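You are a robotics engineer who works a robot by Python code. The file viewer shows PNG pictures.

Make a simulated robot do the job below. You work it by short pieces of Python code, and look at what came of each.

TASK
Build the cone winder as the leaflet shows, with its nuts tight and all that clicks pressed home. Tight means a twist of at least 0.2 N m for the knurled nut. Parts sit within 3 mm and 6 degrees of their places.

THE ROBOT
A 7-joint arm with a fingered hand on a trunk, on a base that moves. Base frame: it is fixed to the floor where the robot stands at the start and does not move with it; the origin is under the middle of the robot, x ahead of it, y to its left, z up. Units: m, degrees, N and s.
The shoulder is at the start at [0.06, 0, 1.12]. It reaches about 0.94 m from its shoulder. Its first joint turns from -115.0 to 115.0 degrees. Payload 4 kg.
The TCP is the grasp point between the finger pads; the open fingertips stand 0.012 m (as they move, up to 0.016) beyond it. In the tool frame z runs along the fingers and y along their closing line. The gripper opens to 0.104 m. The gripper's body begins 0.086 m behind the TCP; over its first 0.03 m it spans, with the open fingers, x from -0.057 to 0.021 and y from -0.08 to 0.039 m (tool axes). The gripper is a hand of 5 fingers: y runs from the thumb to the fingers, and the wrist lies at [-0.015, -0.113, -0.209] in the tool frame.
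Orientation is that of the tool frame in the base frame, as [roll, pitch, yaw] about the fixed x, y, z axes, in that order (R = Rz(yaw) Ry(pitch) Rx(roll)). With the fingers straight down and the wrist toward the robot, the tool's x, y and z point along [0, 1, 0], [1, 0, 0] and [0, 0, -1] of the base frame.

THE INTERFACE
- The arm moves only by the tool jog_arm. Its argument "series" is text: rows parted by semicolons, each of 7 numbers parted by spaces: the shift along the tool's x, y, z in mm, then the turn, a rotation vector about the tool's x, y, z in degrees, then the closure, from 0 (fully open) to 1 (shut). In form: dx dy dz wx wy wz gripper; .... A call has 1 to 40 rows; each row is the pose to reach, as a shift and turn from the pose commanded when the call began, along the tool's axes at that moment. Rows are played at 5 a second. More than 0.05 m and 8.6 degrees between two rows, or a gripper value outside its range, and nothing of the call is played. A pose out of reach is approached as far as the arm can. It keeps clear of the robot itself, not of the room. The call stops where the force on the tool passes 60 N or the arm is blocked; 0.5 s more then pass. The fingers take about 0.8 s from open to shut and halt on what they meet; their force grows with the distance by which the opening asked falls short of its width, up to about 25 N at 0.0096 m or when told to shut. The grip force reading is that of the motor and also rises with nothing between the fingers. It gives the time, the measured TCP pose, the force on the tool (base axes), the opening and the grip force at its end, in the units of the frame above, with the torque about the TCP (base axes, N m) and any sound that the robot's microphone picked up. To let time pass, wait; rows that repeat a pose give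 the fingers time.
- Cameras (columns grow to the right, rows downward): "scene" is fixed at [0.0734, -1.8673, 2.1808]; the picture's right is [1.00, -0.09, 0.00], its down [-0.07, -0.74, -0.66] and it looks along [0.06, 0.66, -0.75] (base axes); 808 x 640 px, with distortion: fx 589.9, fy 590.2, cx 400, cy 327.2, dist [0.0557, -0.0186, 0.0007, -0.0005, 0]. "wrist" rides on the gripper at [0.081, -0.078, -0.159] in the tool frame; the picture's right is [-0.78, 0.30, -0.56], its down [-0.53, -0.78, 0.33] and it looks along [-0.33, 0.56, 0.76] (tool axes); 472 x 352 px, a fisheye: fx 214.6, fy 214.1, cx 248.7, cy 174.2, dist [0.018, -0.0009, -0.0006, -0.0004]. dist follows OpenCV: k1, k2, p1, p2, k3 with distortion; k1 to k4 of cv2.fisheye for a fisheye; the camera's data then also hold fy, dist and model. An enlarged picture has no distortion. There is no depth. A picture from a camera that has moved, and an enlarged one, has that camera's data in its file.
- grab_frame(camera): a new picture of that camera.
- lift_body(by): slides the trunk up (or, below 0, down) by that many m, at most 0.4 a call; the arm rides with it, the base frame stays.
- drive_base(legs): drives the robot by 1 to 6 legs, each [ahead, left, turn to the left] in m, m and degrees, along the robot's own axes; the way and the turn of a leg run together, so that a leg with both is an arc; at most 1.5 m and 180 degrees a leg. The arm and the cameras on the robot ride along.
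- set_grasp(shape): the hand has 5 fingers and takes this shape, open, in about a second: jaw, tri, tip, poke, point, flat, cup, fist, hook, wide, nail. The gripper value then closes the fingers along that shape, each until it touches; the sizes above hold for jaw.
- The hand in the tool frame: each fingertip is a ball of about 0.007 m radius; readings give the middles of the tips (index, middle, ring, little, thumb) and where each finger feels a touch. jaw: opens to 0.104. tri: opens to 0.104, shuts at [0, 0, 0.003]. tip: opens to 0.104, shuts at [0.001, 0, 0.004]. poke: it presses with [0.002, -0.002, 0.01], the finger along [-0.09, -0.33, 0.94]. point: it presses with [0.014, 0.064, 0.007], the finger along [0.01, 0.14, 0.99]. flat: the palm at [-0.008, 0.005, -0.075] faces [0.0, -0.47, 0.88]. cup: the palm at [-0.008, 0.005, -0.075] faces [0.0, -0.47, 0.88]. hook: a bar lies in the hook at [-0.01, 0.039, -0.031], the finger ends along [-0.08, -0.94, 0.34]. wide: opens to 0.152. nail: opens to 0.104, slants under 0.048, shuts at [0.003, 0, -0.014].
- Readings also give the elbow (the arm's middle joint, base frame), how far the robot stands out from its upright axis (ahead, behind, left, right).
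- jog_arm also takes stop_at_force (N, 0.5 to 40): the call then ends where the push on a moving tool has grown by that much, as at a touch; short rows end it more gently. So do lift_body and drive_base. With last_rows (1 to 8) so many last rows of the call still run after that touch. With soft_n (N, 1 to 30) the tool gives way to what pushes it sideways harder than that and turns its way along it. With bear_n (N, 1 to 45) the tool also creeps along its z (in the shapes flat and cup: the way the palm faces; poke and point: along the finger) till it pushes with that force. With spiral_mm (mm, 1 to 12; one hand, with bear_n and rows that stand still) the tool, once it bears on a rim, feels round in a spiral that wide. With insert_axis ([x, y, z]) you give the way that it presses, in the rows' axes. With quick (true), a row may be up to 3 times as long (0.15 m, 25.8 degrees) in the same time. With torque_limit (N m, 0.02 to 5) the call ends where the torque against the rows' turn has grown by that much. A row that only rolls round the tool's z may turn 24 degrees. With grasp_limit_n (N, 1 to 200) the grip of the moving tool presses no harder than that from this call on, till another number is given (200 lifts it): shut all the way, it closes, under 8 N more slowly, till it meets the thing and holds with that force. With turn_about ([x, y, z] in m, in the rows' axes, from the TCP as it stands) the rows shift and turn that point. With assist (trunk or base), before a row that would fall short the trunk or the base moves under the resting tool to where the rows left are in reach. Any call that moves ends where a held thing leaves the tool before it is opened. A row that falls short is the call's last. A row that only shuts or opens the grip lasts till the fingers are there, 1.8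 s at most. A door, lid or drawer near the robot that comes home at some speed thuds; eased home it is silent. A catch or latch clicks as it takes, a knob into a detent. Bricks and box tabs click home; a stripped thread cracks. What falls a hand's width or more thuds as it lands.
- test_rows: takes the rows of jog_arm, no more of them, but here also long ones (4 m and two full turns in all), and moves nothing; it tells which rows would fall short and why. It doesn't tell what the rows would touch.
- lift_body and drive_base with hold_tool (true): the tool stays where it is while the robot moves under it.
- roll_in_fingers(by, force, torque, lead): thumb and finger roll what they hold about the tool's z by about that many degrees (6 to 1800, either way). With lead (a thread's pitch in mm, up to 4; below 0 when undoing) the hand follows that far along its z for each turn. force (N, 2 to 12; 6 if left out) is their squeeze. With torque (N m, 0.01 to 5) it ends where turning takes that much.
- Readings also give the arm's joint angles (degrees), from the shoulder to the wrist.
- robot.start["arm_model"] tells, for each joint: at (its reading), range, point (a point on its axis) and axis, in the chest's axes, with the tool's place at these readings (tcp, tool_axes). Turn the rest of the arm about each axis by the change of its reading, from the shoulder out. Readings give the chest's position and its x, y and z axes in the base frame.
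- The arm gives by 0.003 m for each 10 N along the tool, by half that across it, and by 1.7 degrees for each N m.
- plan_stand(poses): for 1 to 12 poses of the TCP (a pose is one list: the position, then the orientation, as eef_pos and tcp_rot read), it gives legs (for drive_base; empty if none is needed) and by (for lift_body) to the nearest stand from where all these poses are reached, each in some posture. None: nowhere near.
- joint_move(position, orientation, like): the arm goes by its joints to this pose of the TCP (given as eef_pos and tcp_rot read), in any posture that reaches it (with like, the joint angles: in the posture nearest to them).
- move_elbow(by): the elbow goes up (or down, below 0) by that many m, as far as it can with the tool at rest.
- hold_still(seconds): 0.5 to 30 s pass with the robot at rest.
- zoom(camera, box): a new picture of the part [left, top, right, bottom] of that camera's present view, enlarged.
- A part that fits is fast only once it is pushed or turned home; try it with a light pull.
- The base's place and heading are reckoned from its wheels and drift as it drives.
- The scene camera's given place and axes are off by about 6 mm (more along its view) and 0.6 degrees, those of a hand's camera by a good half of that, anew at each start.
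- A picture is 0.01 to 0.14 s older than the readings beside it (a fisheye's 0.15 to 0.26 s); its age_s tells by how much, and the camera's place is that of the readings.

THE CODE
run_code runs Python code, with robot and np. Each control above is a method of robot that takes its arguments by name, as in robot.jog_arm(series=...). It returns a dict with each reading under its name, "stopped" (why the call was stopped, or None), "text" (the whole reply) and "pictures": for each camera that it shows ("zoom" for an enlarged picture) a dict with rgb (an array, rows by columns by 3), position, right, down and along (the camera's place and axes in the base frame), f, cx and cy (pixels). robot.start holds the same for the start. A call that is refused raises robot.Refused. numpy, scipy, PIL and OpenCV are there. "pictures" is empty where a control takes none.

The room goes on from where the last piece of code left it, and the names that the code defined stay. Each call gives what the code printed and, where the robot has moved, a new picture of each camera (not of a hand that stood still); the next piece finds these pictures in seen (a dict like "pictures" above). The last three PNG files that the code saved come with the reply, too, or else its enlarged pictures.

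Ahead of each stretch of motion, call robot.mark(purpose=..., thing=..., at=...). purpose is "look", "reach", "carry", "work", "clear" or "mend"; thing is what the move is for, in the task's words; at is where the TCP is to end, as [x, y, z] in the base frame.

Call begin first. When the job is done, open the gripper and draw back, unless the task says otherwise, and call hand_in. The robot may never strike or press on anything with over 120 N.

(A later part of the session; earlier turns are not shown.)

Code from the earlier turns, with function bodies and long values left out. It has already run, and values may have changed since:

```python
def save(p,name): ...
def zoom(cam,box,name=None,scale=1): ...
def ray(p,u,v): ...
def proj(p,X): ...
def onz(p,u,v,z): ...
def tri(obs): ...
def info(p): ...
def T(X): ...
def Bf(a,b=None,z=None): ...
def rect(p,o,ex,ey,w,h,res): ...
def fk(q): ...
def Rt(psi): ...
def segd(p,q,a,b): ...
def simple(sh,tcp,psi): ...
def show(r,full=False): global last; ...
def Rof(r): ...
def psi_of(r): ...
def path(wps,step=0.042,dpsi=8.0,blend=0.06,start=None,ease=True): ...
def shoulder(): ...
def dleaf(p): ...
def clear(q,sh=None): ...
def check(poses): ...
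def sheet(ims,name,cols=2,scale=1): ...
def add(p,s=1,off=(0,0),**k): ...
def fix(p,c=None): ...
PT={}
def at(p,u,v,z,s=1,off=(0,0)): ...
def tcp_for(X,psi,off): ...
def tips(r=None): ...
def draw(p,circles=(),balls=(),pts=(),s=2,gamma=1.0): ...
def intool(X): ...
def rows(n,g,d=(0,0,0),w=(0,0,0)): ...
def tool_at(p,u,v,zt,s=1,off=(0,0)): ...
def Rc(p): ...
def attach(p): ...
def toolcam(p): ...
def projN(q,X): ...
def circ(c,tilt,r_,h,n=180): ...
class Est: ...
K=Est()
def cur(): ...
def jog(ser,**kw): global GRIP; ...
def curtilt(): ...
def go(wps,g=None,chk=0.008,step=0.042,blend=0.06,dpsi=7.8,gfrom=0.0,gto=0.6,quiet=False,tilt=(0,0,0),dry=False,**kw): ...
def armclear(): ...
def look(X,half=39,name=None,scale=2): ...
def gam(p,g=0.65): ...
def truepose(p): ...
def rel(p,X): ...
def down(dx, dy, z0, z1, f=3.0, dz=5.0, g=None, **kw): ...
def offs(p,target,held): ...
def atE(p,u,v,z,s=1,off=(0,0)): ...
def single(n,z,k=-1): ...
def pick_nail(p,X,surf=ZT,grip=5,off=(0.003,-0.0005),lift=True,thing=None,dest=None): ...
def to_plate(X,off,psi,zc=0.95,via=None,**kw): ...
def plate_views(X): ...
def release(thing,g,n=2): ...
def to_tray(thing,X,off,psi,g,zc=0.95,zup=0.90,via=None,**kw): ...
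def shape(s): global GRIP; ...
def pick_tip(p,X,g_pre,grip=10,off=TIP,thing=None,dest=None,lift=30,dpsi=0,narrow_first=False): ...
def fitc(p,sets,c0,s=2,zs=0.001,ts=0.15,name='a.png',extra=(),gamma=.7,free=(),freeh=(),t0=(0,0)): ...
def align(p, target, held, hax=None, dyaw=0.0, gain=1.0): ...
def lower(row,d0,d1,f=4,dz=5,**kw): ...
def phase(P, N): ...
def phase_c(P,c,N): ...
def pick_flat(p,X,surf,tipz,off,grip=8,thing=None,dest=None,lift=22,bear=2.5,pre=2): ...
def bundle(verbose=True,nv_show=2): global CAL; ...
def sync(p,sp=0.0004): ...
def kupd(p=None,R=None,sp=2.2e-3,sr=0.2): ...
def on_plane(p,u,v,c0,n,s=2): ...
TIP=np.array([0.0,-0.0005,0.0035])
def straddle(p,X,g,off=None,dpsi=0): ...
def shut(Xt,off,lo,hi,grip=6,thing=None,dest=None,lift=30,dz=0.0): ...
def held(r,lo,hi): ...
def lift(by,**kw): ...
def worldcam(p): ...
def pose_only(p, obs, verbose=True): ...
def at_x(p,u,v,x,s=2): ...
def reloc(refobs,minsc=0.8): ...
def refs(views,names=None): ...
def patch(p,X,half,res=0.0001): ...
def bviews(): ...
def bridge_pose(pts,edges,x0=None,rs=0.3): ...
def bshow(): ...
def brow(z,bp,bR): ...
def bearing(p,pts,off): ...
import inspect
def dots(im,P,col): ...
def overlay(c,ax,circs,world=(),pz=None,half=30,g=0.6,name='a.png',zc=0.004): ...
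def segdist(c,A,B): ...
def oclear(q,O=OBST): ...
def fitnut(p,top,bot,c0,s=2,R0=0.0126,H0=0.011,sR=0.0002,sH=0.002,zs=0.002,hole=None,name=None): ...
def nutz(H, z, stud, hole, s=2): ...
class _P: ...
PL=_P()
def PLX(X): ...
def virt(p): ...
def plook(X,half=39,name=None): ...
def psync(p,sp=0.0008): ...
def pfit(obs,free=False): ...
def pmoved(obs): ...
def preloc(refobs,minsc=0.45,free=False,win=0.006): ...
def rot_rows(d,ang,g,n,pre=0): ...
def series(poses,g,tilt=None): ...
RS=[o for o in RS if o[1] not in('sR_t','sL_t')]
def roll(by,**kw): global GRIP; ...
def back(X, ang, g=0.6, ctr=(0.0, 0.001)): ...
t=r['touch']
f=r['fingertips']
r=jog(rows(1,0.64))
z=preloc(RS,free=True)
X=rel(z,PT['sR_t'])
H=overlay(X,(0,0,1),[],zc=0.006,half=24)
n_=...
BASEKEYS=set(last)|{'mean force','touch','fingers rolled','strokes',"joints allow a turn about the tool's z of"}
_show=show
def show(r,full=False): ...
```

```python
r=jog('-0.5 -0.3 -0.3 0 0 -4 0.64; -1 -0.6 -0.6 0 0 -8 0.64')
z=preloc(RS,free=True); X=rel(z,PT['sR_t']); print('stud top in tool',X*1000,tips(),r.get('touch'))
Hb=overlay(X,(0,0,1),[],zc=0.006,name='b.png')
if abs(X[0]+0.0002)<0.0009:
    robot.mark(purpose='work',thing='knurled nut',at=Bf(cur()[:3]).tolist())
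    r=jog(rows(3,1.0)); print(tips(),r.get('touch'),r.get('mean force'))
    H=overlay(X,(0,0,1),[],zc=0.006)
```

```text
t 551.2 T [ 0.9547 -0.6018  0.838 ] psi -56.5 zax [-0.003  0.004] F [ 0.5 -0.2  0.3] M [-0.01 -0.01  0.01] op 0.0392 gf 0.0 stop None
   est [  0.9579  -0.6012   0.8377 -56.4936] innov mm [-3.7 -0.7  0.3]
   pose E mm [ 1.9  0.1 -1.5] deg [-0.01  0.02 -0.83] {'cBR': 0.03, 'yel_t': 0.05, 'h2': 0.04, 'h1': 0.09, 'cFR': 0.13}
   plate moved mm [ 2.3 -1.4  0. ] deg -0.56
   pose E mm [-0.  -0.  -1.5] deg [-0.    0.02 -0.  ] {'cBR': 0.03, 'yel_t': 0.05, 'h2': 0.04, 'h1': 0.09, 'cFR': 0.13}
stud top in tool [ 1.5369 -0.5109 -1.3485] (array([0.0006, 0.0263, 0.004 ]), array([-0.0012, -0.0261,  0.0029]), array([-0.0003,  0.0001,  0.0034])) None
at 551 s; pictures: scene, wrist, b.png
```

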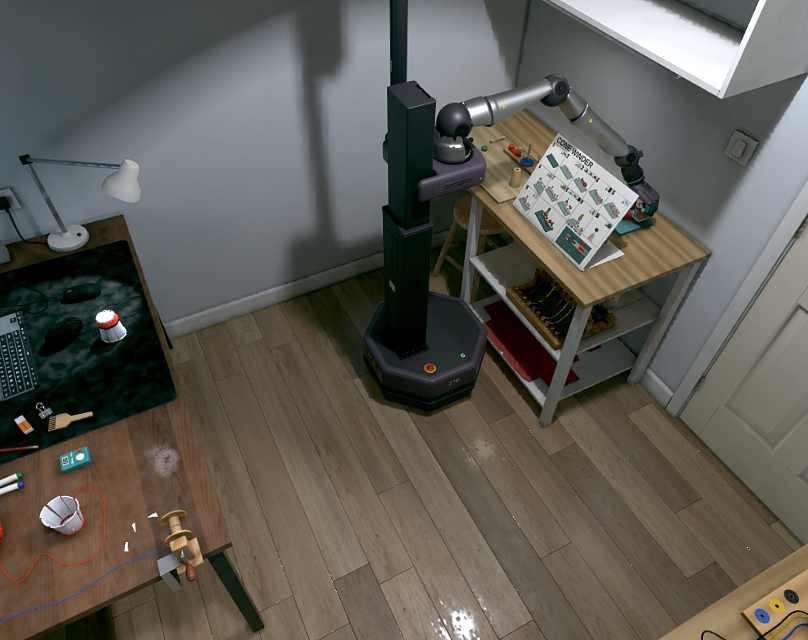

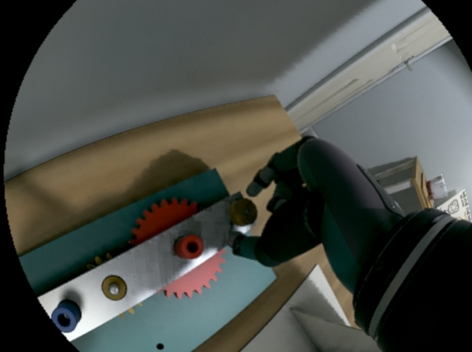

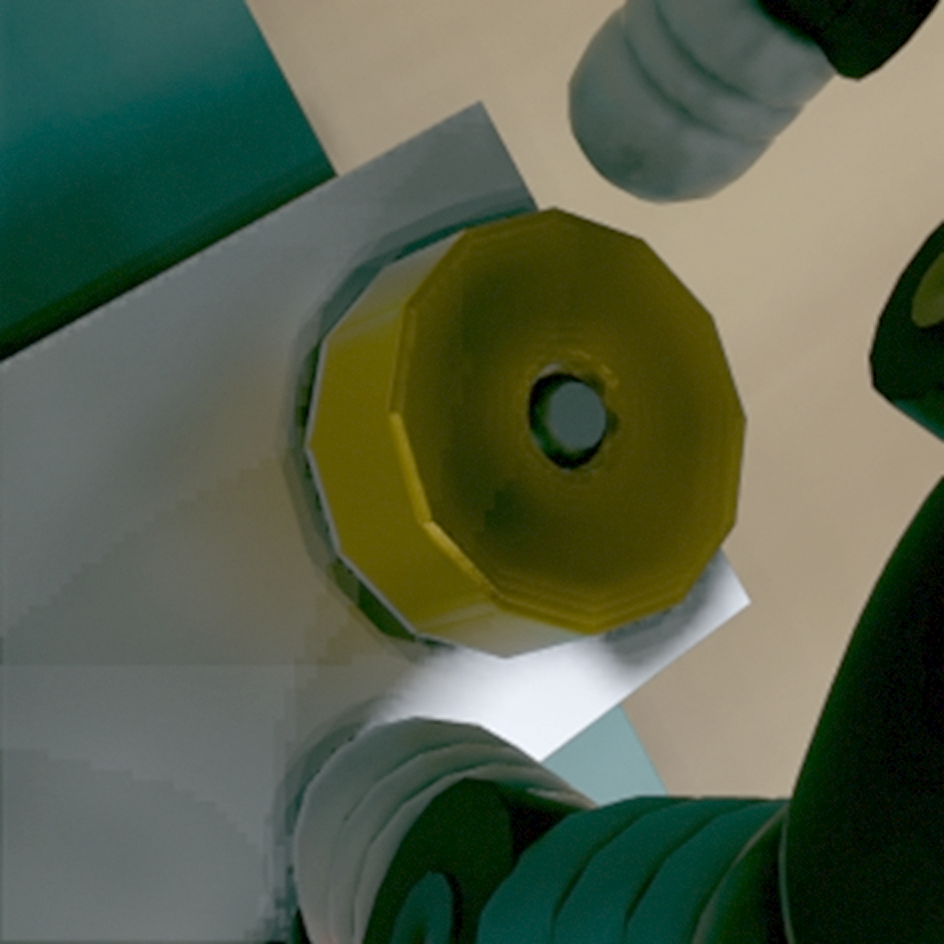

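```python
r=jog('0.2 0 -0.3 0 0 1.2 0.64; 0.3 0 -0.4 0 0 2.2 0.64')
z=preloc(RS,free=True); X=rel(z,PT['sR_t']); print('stud top in tool',X*1000,tips(),r.get('touch'))
Hb=overlay(X,(0,0,1),[],zc=0.006,name='b.png')
if abs(X[0]+0.0002)<0.0009:
    robot.mark(purpose='work',thing='knurled nut',at=Bf(cur()[:3]).tolist())
    r=jog(rows(3,1.0)); print(tips(),r.get('touch'),r.get('mean force'))
    H=overlay(X,(0,0,1),[],zc=0.006)
```

```text
t 552.2 T [ 0.9552 -0.6013  0.8398] psi -58.8 zax [0.003 0.002] F [ 0.7 -0.3  0.4] M [-0.   -0.01 -0.02] op 0.0392 gf 0.1 stop None
   est [  0.9552  -0.6019   0.8376 -58.6816] innov mm [0.  0.7 2.5]
   lost h1 0.0
   pose E mm [-0.7 -0.6 -1.1] deg [-0.01 -0.    1.17] {'cBR': 0.07, 'yel_t': 0.03, 'h2': 0.15, 'cFR': 0.16}
   plate moved mm [ 5.6 -0.4  0. ] deg -1.73
   pose E mm [ 0.   0.  -1.1] deg [-0.01 -0.    0.  ] {'cBR': 0.06, 'yel_t': 0.03, 'h2': 0.15, 'cFR': 0.16}
stud top in tool [ 0.5256 -1.0597 -0.5919] (array([0.0006, 0.0263, 0.004 ]), array([-0.0012, -0.0261,  0.0029]), array([-0.0003,  0.0001,  0.0034])) None
t 554.5 T [ 0.9556 -0.6015  0.8398] psi -58.8 zax [0.004 0.   ] F [ 1.7 -2.   1.2] M [-0.02 -0.06  0.04] op 0.0146 gf 24.6 stop None
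   est [  0.9566  -0.6015   0.8379 -58.8485] innov mm [-1.2  0.   2.1]
(array([0.0002, 0.0153, 0.0042]), array([-0.0013, -0.017 ,  0.0024]), array([-0.0005, -0.0009,  0.0033])) [[0.0003, 0.0119, 0.0044], None, None, None, [-0.0008, -0.0126, 0.0027]] [0.95, -0.42, -0.08]
at 554 s; pictures: scene, wrist, b.png, a.png
```

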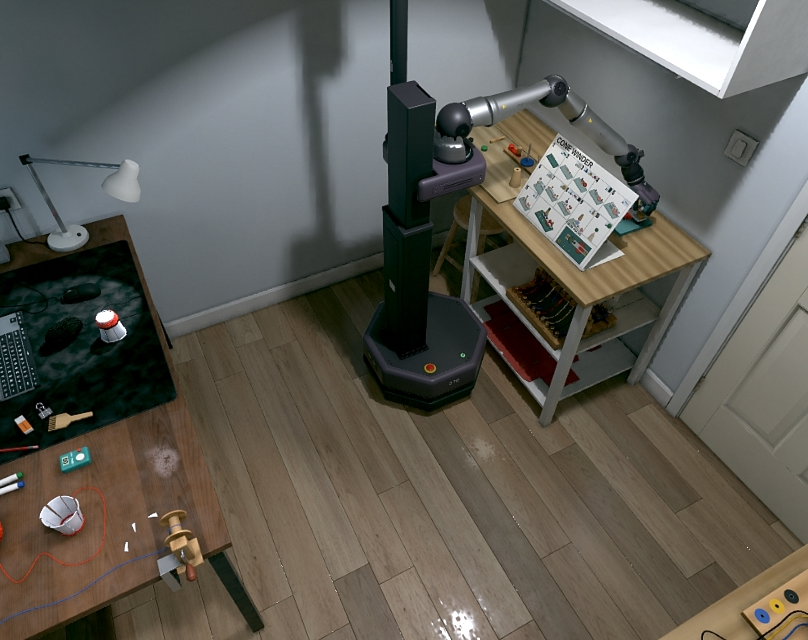

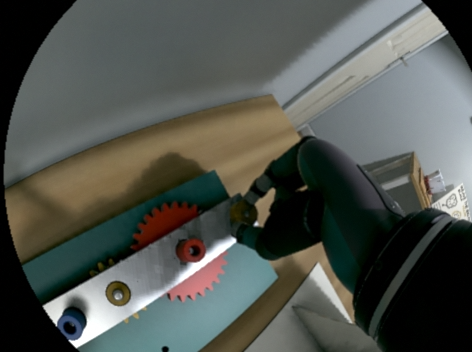

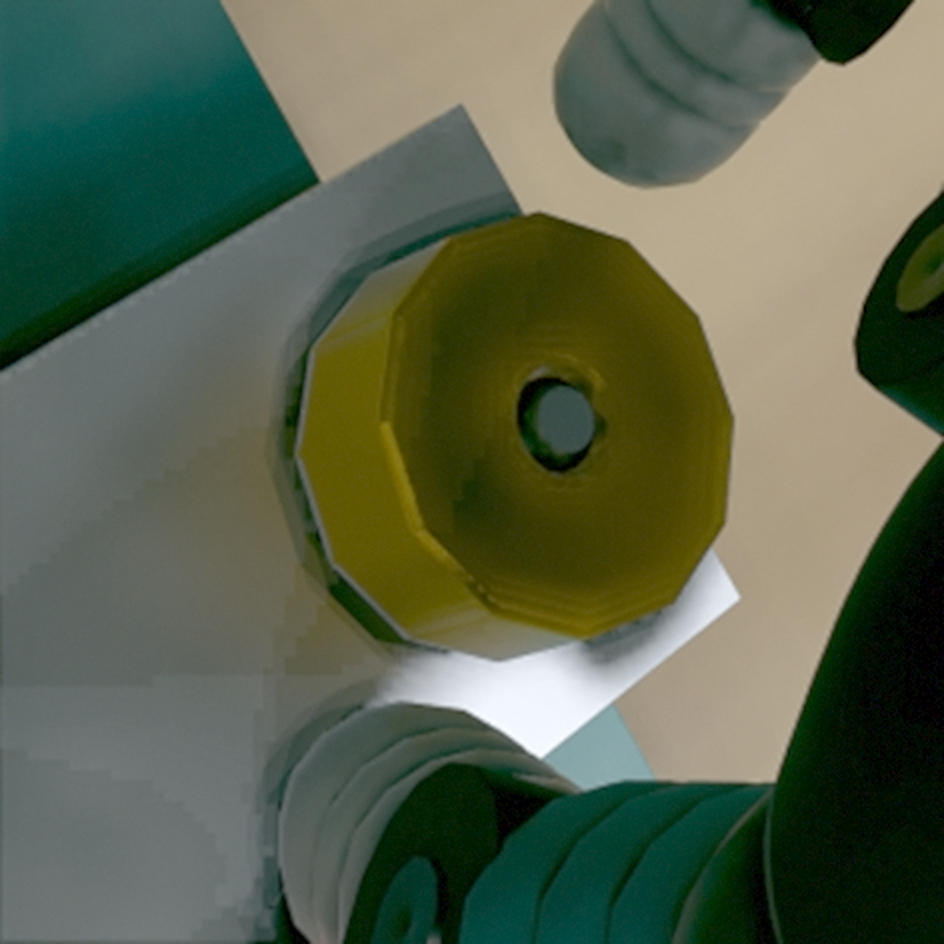

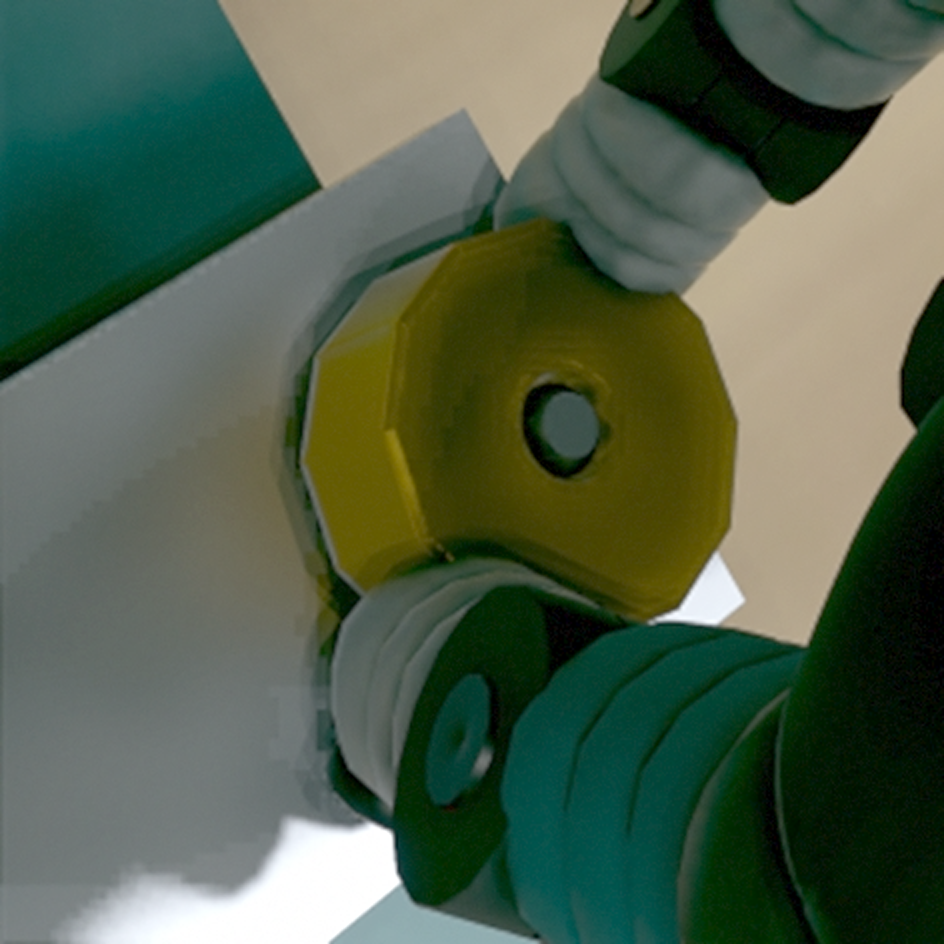

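```python
ims=[]
for k in range(3):
    m0=last['torque'][2]
    r=jog('; '.join('0 0 0 0 0 %.1f 1'%a for a in (2,4,6,8,10)),torque_limit=max(0.06,0.33-m0),turn_about=[0,-0.001,0]); print(tips(),r.get('touch'))
    ims.append(look(T(K.p+K.R@np.array([0,-0.001,0.005])),30))
    if r['stopped'] or r['torque'][2]>0.29 or np.hypot(*r['contact_force'][:2])>5 or r['opening']<0.011: break
sheet([gam(p,.6) for p in ims],'a.png',cols=2,scale=1.4)
```

```text
t 555.9 T [ 0.9557 -0.6014  0.8398] psi -68.2 zax [ 0.003 -0.003] F [ 3.1 -0.8 -1. ] M [-0.09 -0.06  0.15] op 0.0145 gf 25.2 stop None
   est [  0.9559  -0.6014   0.8394 -68.2006] innov mm [-0.9  0.1  1.8]
(array([0.0007, 0.0153, 0.0042]), array([-0.0028, -0.0174,  0.0013]), array([-0.001 , -0.001 ,  0.0027])) [[-0.0001, 0.0115, 0.0043], None, None, None, [-0.0013, -0.0131, 0.0021]]
t 557.4 T [ 0.9553 -0.6011  0.841 ] psi -78.2 zax [ 0.006 -0.002] F [ 2.8 -2.7 -0.2] M [-0.03 -0.06  0.26] op 0.0144 gf 25.6 stop None
   est [  0.9555  -0.6012   0.8405 -78.201 ] innov mm [-0.9  0.4  2.3]
(array([0.0021, 0.0152, 0.0046]), array([-0.0017, -0.0173,  0.0032]), array([ 0.0002, -0.001 ,  0.0039])) [[0.0007, 0.012, 0.0041], None, None, None, [-0.0008, -0.0128, 0.0026]]
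t 558.8 T [ 0.955  -0.601   0.8409] psi -88.4 zax [-0.     0.002] F [-0.8 -2.   0. ] M [-0.09 -0.02  0.26] op 0.014 gf 24.8 stop None
   est [  0.955   -0.6012   0.8408 -88.4   ] innov mm [-0.3  0.8  0.6]
(array([0.0012, 0.0151, 0.0043]), array([-0.0009, -0.0171,  0.0032]), array([ 0.0001, -0.001 ,  0.0037])) [[-0.0001, 0.0124, 0.0042], None, None, None, [-0.0006, -0.0132, 0.0035]]
at 559 s; pictures: scene, wrist, a.png
```

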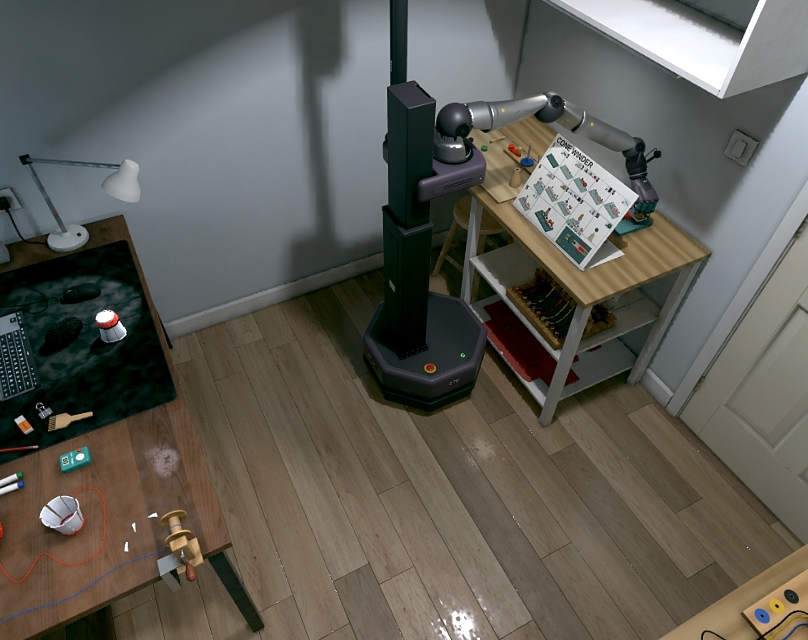

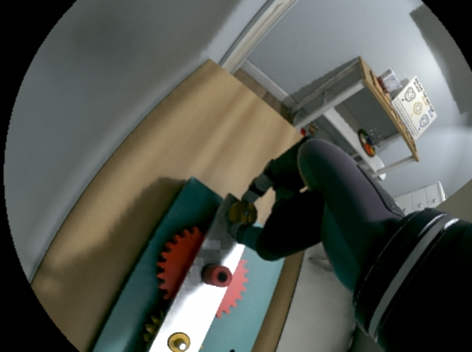

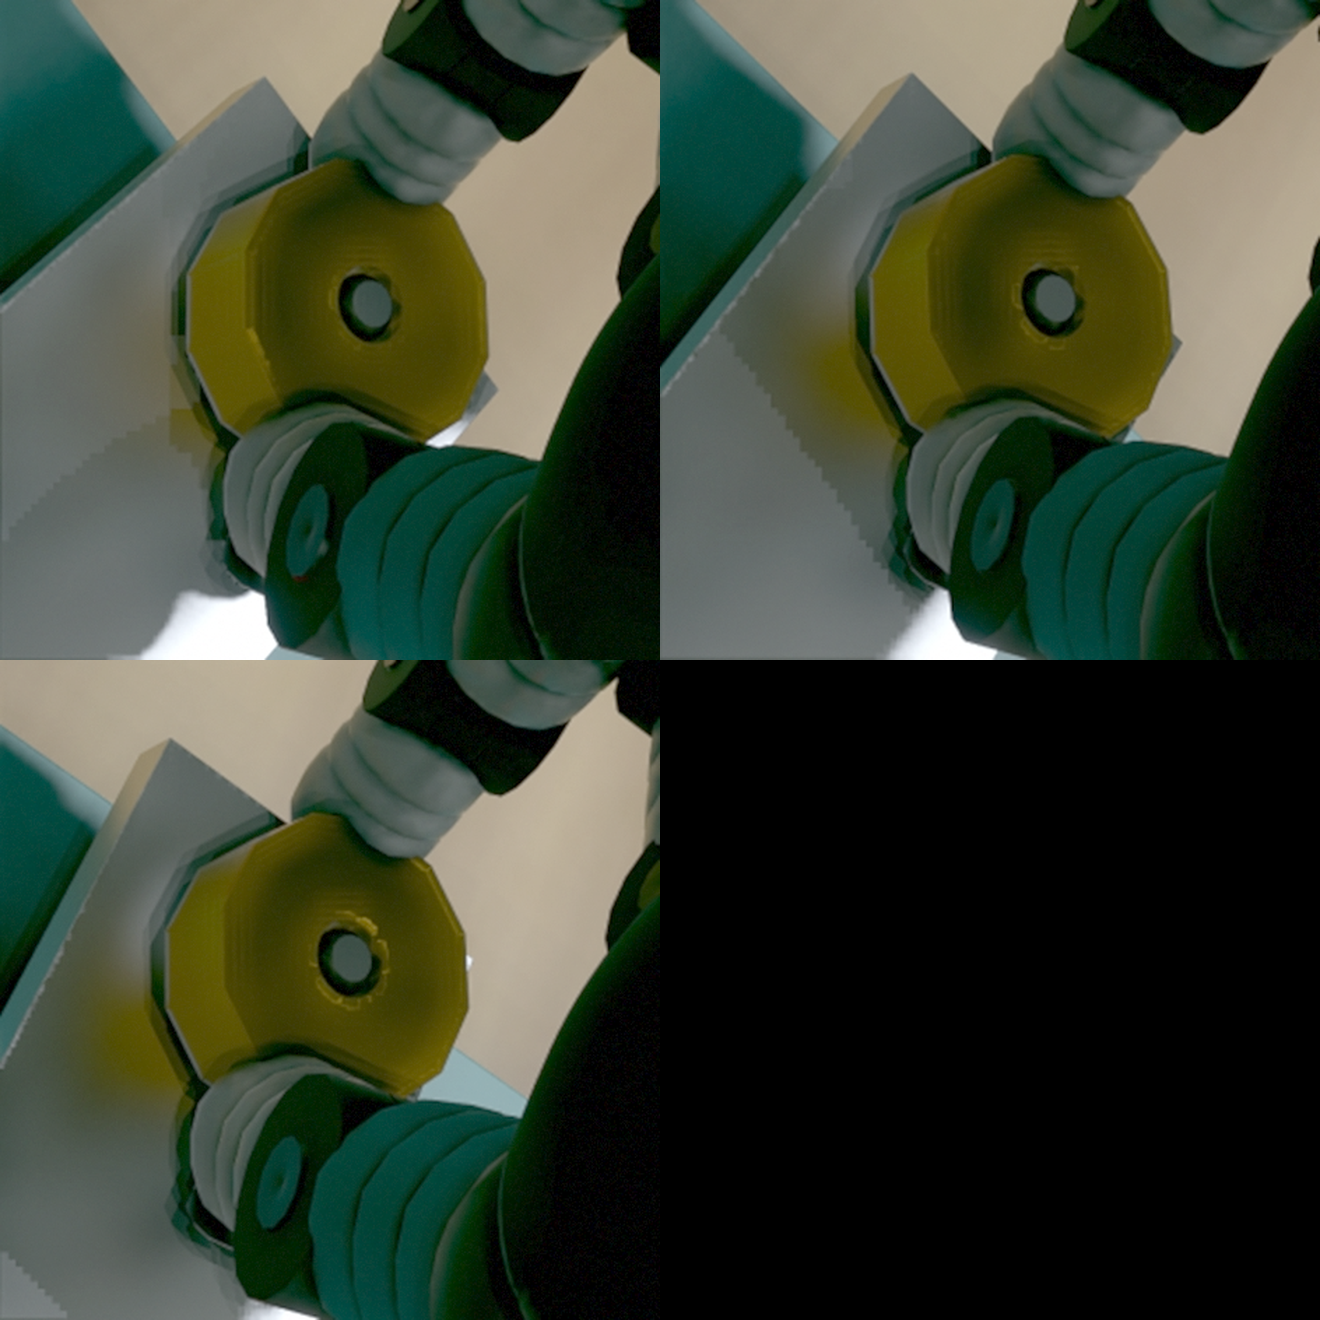

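```python
tw='; '.join('0 0 0 0 0 %.1f 1'%a for a in (2,4,6,7,7))
tx=robot.test_rows(series=tw)['text']; print(tx[:150],armclear())
if tx.startswith('every'):
    r=jog(tw,torque_limit=0.1,turn_about=[0,-0.001,0]); print(tips(),r.get('touch'),armclear())
H=overlay(X,(0,0,1),[],zc=0.006)
```

```text
every row is in reach
fingertips at the last pose, as now bent (base frame): [[1.114, -0.223, 0.835], [1.1, -0.209, 0.897], [1.083, -0.212, 0.904], [1 0.03786288865122394
t 560.1 T [ 0.9554 -0.6011  0.8408] psi -95.3 zax [-0.002 -0.003] F [-3.3 -0.8  1. ] M [-0.02  0.01  0.3 ] op 0.0137 gf 25.0 stop None
   est [  0.9554  -0.6011   0.8405 -95.2996] innov mm [-0.1  0.3  1.3]
(array([0.0004, 0.0152, 0.0043]), array([-0.0007, -0.0184,  0.0037]), array([-0.0001, -0.0016,  0.004 ])) [[-0.0009, 0.0123, 0.0035], None, None, None, [-0.0001, -0.013, 0.0036]] 0.03393151964214682
at 560 s; pictures: scene, wrist, a.png
```

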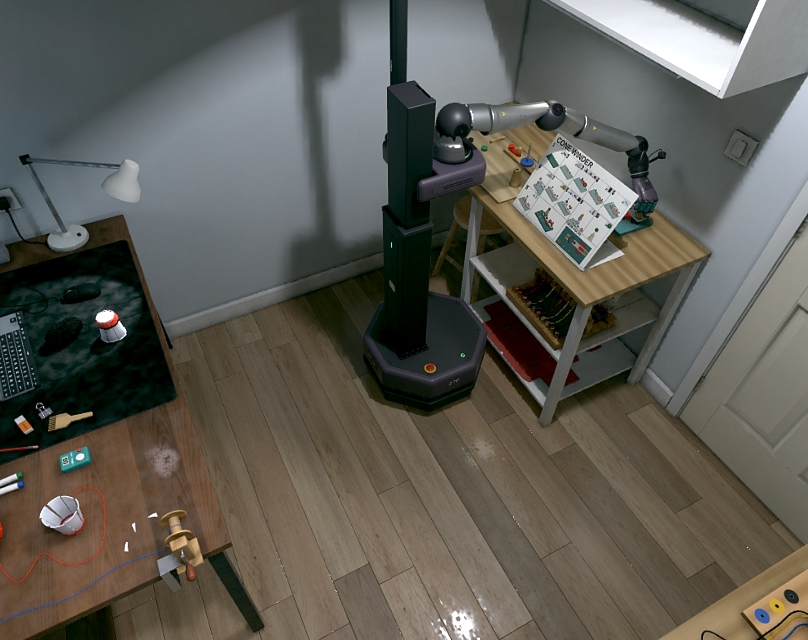

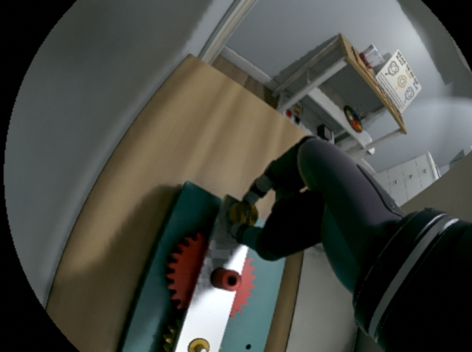

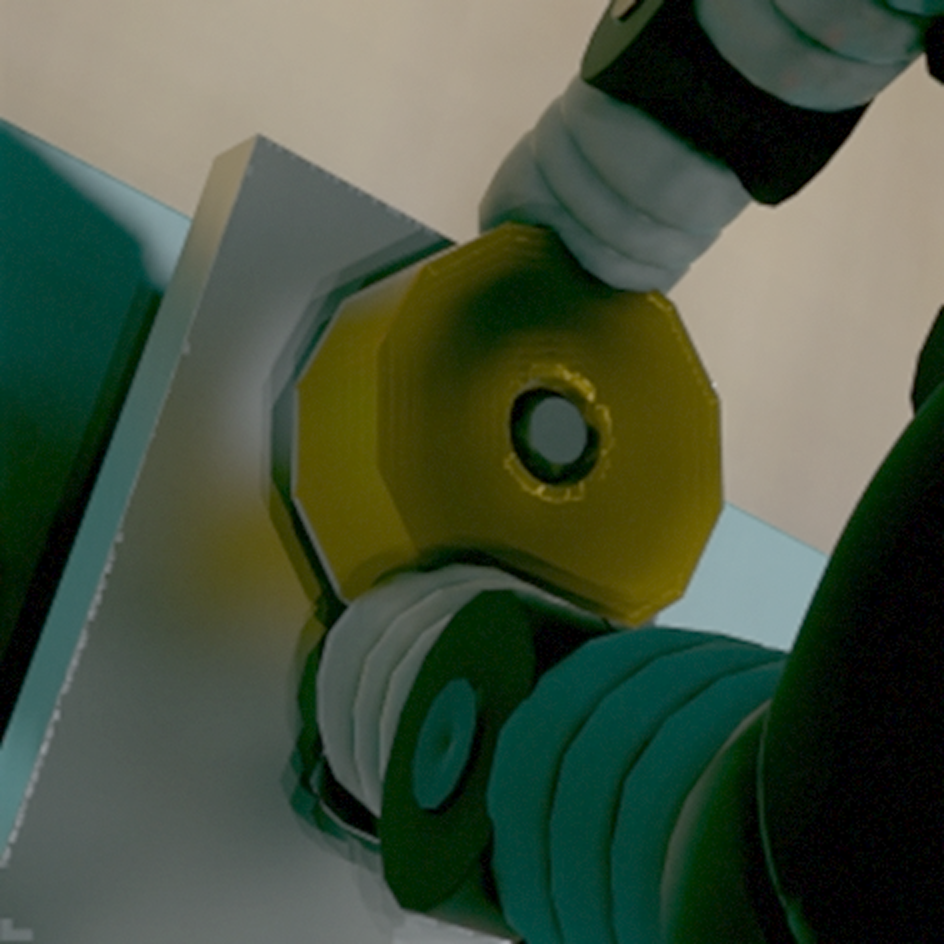

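```python
s1=zoom('scene',[350,170,550,370],'a.png',1.3)
print({k:(np.round(v,3) if not hasattr(v,'shape') or v.size<10 else v.shape) for k,v in s1.items()})
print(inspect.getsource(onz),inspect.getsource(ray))
print(last['robot x, y, heading'],T(np.r_[last['robot x, y, heading'][:2],0]))
```

```text
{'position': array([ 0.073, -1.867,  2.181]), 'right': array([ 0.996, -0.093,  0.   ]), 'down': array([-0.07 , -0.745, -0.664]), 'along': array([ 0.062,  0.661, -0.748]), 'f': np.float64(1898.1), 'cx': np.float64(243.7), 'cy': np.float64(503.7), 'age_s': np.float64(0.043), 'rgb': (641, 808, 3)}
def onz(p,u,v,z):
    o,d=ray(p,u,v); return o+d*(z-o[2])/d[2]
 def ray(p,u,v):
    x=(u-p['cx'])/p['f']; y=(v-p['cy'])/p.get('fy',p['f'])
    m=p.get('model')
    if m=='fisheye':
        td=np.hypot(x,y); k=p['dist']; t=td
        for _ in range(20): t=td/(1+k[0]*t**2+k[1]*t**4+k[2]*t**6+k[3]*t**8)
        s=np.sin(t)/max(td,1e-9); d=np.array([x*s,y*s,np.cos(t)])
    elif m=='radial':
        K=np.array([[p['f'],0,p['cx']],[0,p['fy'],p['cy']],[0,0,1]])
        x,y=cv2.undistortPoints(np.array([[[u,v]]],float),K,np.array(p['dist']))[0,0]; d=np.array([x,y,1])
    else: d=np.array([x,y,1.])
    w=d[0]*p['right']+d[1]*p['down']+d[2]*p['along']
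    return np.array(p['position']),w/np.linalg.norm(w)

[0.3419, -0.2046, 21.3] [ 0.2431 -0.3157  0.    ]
at 560 s; pictures: a.png
```

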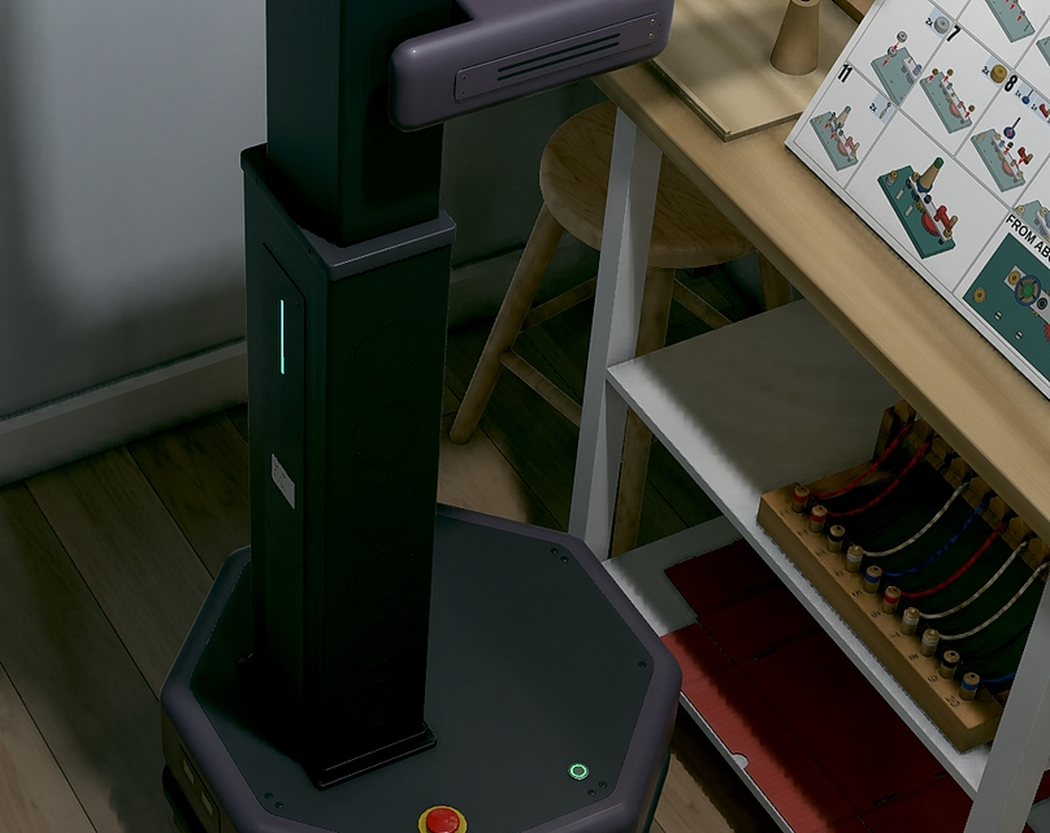

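```python
f=lambda u,v,z: np.round(T(onz(s1,u/1.3,v/1.3,z)),3)
print('stool left foot',f(458,440,0))
for z in (0.40,0.45,0.5): print('seat left edge',z,f(541,175,z),'seat low',f(680,262,z))
print('table edge',f(600,88,0.78),f(1040,500,0.78))
for z in (0.1,0.15,0.2): print('lower shelf corner',z,f(602,562,z))
for z in (0.4,0.45,0.5): print('mid shelf corner',z,f(608,370,z))
for z in (0.2,0.25,0.3): print('base top corners',z,f(575,535,z),f(680,672,z),f(440,503,z),f(163,700,z),f(232,553,z))
print('wall foot',f(100,465,0),f(240,410,0))
```

```text
stool left foot [0.585 0.209 0.   ]
seat left edge 0.4 [0.668 0.195 0.4  ] seat low [ 0.728 -0.012  0.4  ]
seat left edge 0.45 [0.632 0.14  0.45 ] seat low [ 0.69  -0.061  0.45 ]
seat left edge 0.5 [0.596 0.085 0.5  ] seat low [ 0.652 -0.111  0.5  ]
table edge [ 0.512 -0.133  0.78 ] [ 0.539 -0.769  0.78 ]
lower shelf corner 0.1 [ 0.579 -0.138  0.1  ]
lower shelf corner 0.15 [ 0.551 -0.177  0.15 ]
lower shelf corner 0.2 [ 0.522 -0.216  0.2  ]
mid shelf corner 0.4 [ 0.561 -0.13   0.4  ]
mid shelf corner 0.45 [ 0.528 -0.176  0.45 ]
mid shelf corner 0.5 [ 0.495 -0.222  0.5  ]
base top corners 0.2 [ 0.517 -0.166  0.2  ] [ 0.512 -0.393  0.2  ] [ 0.406 -0.054  0.2  ] [ 0.004 -0.18   0.2  ] [ 0.161 -0.018  0.2  ]
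base top corners 0.25 [ 0.488 -0.207  0.25 ] [ 0.483 -0.427  0.25 ] [ 0.38  -0.097  0.25 ] [-0.012 -0.22   0.25 ] [ 0.142 -0.062  0.25 ]
base top corners 0.3 [ 0.46  -0.247  0.3  ] [ 0.455 -0.462  0.3  ] [ 0.354 -0.14   0.3  ] [-0.028 -0.26   0.3  ] [ 0.122 -0.106  0.3  ]
wall foot [0.157 0.374 0.   ] [0.36  0.386 0.   ]
at 560 s; pictures: none, as the robot has not moved
```

```python
r=release('knurled nut',0.62)
c=cur()
r=go([(c[0],c[1],0.885,c[3]+16),(0.945,-0.56,0.945,-50)],chk=0.0,blend=0.03)
z=preloc(RS,free=True,win=0.008); Z0=z; PL0=(PL.R.copy(),PL.t.copy())
for sh in (shoulder(),shoulder()+[-0.005,0.10,0],shoulder()+[-0.005,0.10,-0.04]):
    print(np.round(sh,3))
    for nm,X,psi in (('nut3',(0.8147,0.3286,0.80),30),('nutL',(0.96,-0.39,0.838),-35),('nutL',(0.96,-0.39,0.838),-90),('crank',(0.96,-0.54,0.86),-60),('crank',(0.96,-0.56,0.87),-90),('crank',(0.96,-0.56,0.87),0),('black',(0.96,-0.472,0.84),-30),('eye',(0.888,-0.472,0.82),-90),('eye',(0.888,-0.41,0.82),-90)):
        print('  ',nm,psi,np.round(clear(np.r_[X,psi],sh),3))
```

```text
t 562.0 T [ 0.955  -0.602   0.8384] psi -95.8 zax [0.    0.002] F [ 0.2 -0.1  0.7] M [-0.02  0.03 -0.02] op 0.0407 gf 0.0 stop None
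   est [  0.9552  -0.6015   0.8397 -95.4303] innov mm [-0.3 -0.7 -1.9]
rows 8 min leaf/back/left/cup/reach [0.052 0.013 0.74  0.079 0.018] [0 0 7 7 0]
t 564.1 T [ 0.943  -0.5612  0.9436] psi -50.4 zax [0.003 0.005] F [-0.8 -0.1  0. ] M [ 0.01 -0.    0.01] op 0.0407 gf 0.0 stop None
   est [  0.9445  -0.5603   0.9446 -50.0777] innov mm [-2.  -1.2 -1.4]
   q [0.3, 66.4, -30.5, 68.0, 9.8, 20.1, 35.6] elbow [ 0.6262 -0.3165  1.3581] ideal [ 0.6032 -0.4052  1.3778] armclear 0.099
   pose E mm [ 2.  -0.3 -1.9] deg [ 0.    0.02 -0.49] {'cBR': 0.08, 'yel_t': 0.22, 'h2': 0.11, 'h1': 0.1, 'cFR': 0.1}
   plate moved mm [ 2.9 -0.1  0. ] deg -1.25
   pose E mm [ 0.  -0.  -1.9] deg [ 0.    0.02 -0.  ] {'cBR': 0.08, 'yel_t': 0.22, 'h2': 0.11, 'h1': 0.1, 'cFR': 0.1}
[ 0.305 -0.315  1.218]
   nut3 30 [ 0.504  0.194 -0.003  0.346 -0.042]
   nutL -35 [0.028 0.068 0.636 0.096 0.119]
   nutL -90 [0.058 0.011 0.62  0.14  0.036]
   crank -60 [0.057 0.061 0.726 0.109 0.08 ]
   crank -90 [0.076 0.011 0.72  0.136 0.031]
   crank 0 [0.035 0.055 0.796 0.127 0.082]
   black -30 [0.025 0.066 0.718 0.102 0.113]
   eye -90 [0.025 0.083 0.676 0.106 0.099]
   eye -90 [0.026 0.083 0.639 0.105 0.101]
[ 0.3   -0.215  1.218]
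   nut3 30 [ 0.393  0.194 -0.003  0.246  0.03 ]
   nutL -35 [0.026 0.068 0.622 0.11  0.102]
   nutL -90 [0.055 0.011 0.583 0.151 0.029]
   crank -60 [0.049 0.061 0.678 0.142 0.047]
   crank -90 [ 0.126  0.011  0.79   0.274 -0.   ]
   crank 0 [0.029 0.055 0.742 0.177 0.03 ]
   black -30 [0.021 0.066 0.673 0.128 0.082]
   eye -90 [0.021 0.083 0.634 0.125 0.079]
   eye -90 [0.024 0.083 0.599 0.115 0.091]
[ 0.3   -0.215  1.178]
   nut3 30 [ 0.392  0.194 -0.003  0.247  0.041]
   nutL -35 [0.024 0.068 0.62  0.123 0.113]
   nutL -90 [0.053 0.011 0.583 0.157 0.038]
   crank -60 [0.047 0.061 0.676 0.152 0.055]
   crank -90 [0.046 0.011 0.668 0.204 0.007]
   crank 0 [0.028 0.055 0.739 0.185 0.037]
   black -30 [0.019 0.066 0.67  0.14  0.091]
   eye -90 [0.019 0.083 0.632 0.135 0.09 ]
   eye -90 [0.021 0.083 0.597 0.126 0.102]
at 564 s; pictures: scene, wrist, 968_zoom.png, 969_zoom.png, 970_zoom.png
```

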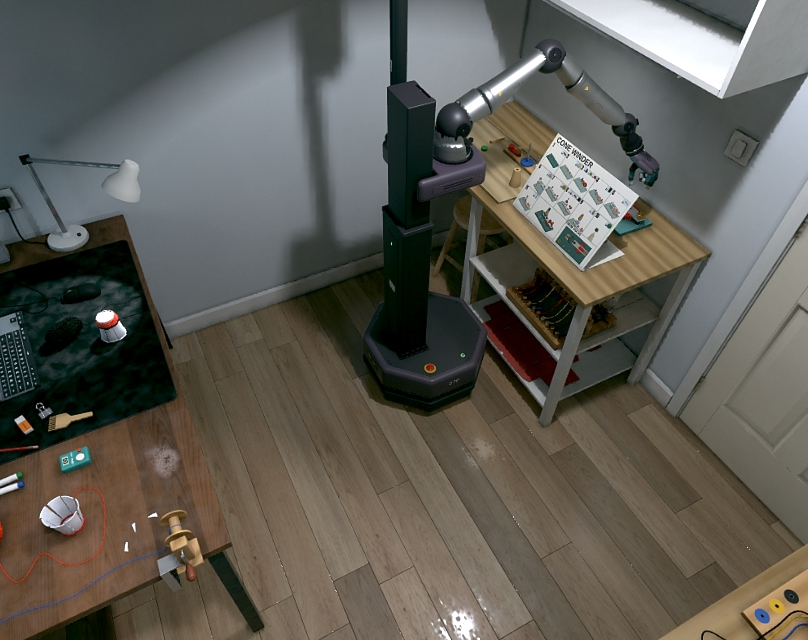

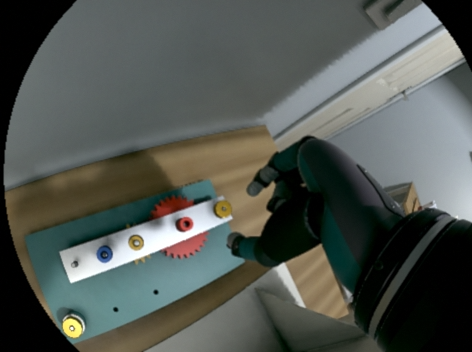

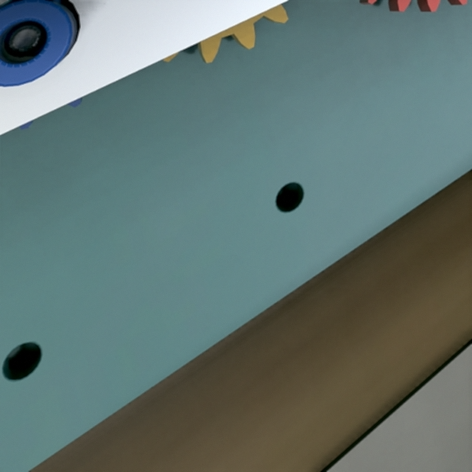

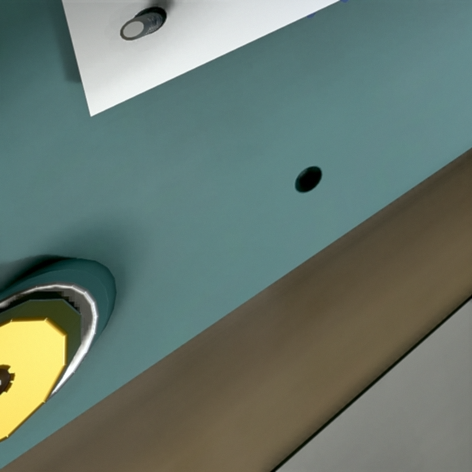

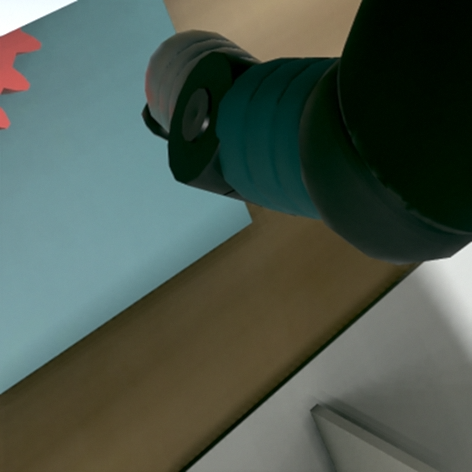

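```python
robot.mark(purpose='reach',thing='knurled nut',at=Bf(0.8147,0.3286,0.80).tolist())
p0=np.array(last['eef_pos'])
r=robot.drive_base(legs=[[-0.003,0.10,0]]); K.p=K.p+np.array(r['eef_pos'])-p0; K.P=K.P+np.eye(3)*0.004**2; K.Pr+=0.5; kupd(np.array(r['eef_pos']),Rof(r)); show(r); print(r['robot x, y, heading'],shoulder())
z=preloc(RS,free=True,win=0.012)
# change of the plate's apparent place = error of the wheels; the tray and the room shift alike
TR=_P(); TR.R=PL.R@PL0[0].T; TR.t=PL.t-TR.R@PL0[1]
for X in ((0.8147,0.3286,0.8),(0.7,0.16,0.8),(0.775,-0.286,1.0),(0.955,-0.39,0.8)): print(X,np.round((T(TR.R@Bf(np.array(X))+TR.t)-X)*1000,1))
```

```text
t 565.6 T [ 0.9407 -0.4632  0.9448] psi -50.2 zax [-0.002  0.   ] F [ 0.5 -0.3 -0.1] M [-0.04 -0.    0.02] op 0.0407 gf 0.0 stop None
[0.3074, -0.1138, 21.4] [ 0.3032 -0.2188  1.2178]
   lost cFR 0.19
   pose E mm [-1.1 -0.9 -0.3] deg [0.02 0.02 0.33] {'cBR': 0.15, 'yel_t': 0.15, 'h2': 0.07, 'h1': 0.07}
   plate moved mm [4.  0.8 0. ] deg -1.57
   pose E mm [-0.  -0.  -0.3] deg [0.02 0.02 0.  ] {'cBR': 0.15, 'yel_t': 0.15, 'h2': 0.07, 'h1': 0.07}
(0.8147, 0.3286, 0.8) [5.6 1.6 0. ]
(0.7, 0.16, 0.8) [4.7 2.2 0. ]
(0.775, -0.286, 1.0) [2.1 1.8 0. ]
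(0.955, -0.39, 0.8) [1.5 0.8 0. ]
at 566 s; pictures: scene, wrist, 976_zoom.png, 977_zoom.png, 978_zoom.png
```

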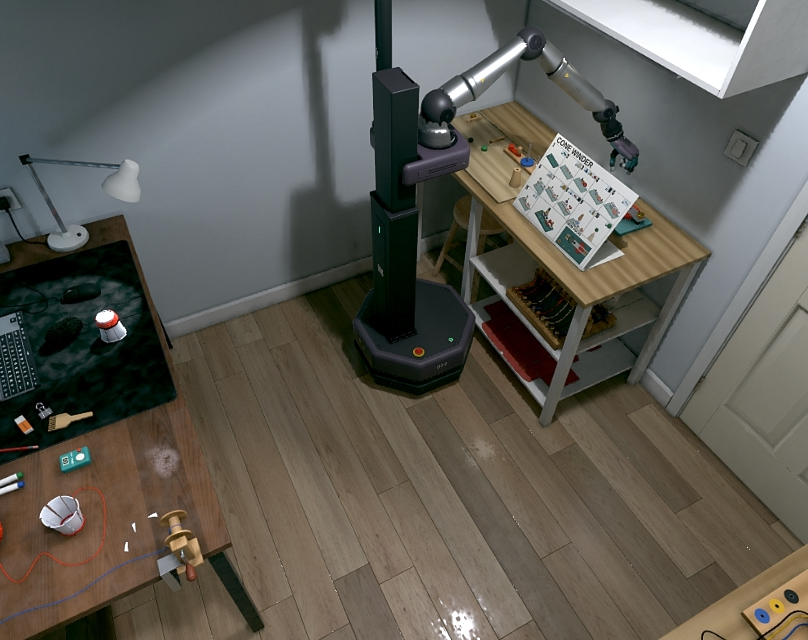

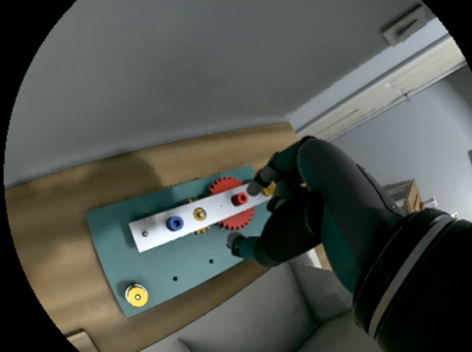

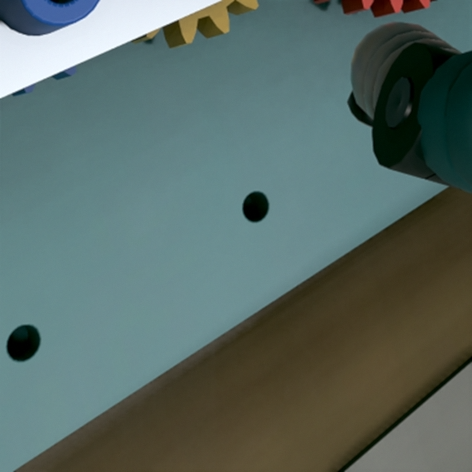

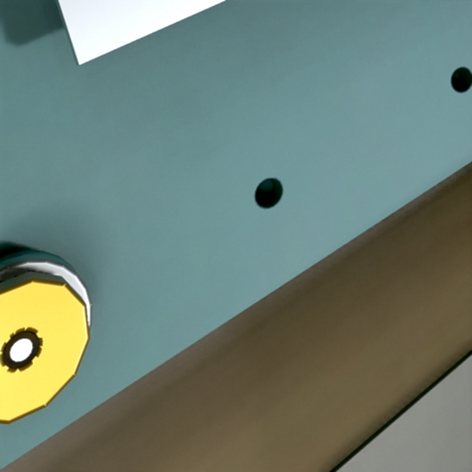

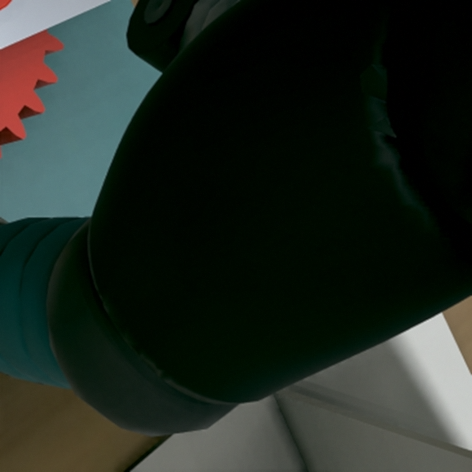

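```python
TRO=np.array([0.003,0.0015,0])
X=np.r_[PT['nut3'][:2],0.8008-0.004]+TRO; q2=tcp_for(X,36,TIP); q2[2]+=0.032
wp=[(0.92,-0.12,0.96,-8),(q2[0]+0.005,q2[1]-0.05,0.90,36),q2]
r=go(wp,g=0.64,chk=-0.002)
N3=[look(PT['nut3']+TRO,24),look(PT['nut3']+TRO+[-0.01,-0.02,0],45),look(PT['black']+TRO,24),look(PT['green']+TRO,24)]
sheet([gam(p,.7) for p in N3],'a.png'); print(tips())
```

```text
rows 22 min leaf/back/left/cup/reach [0.063 0.093 0.007 0.074 0.036] [ 4  0 21  3 21]
t 571.2 T [0.8203 0.3335 0.8351] psi 36.0 zax [-0.    -0.002] F [-0.7 -1.1  0.5] M [-0.   -0.01 -0.02] op 0.0388 gf 0.1 stop None
   est [ 0.8193  0.3318  0.8336 36.0017] innov mm [1.8 3.1 2.8]
   q [-50.5, 86.5, -8.8, 37.6, -3.5, 20.1, 19.6] elbow [0.5249 0.0494 1.2381] ideal [0.5401 0.0405 1.239 ] armclear 0.416
(array([0.0001, 0.0257, 0.0038]), array([ 0.0006, -0.0263,  0.003 ]), array([ 0.0003, -0.0003,  0.0034]))
at 571 s; pictures: scene, wrist, a.png
```

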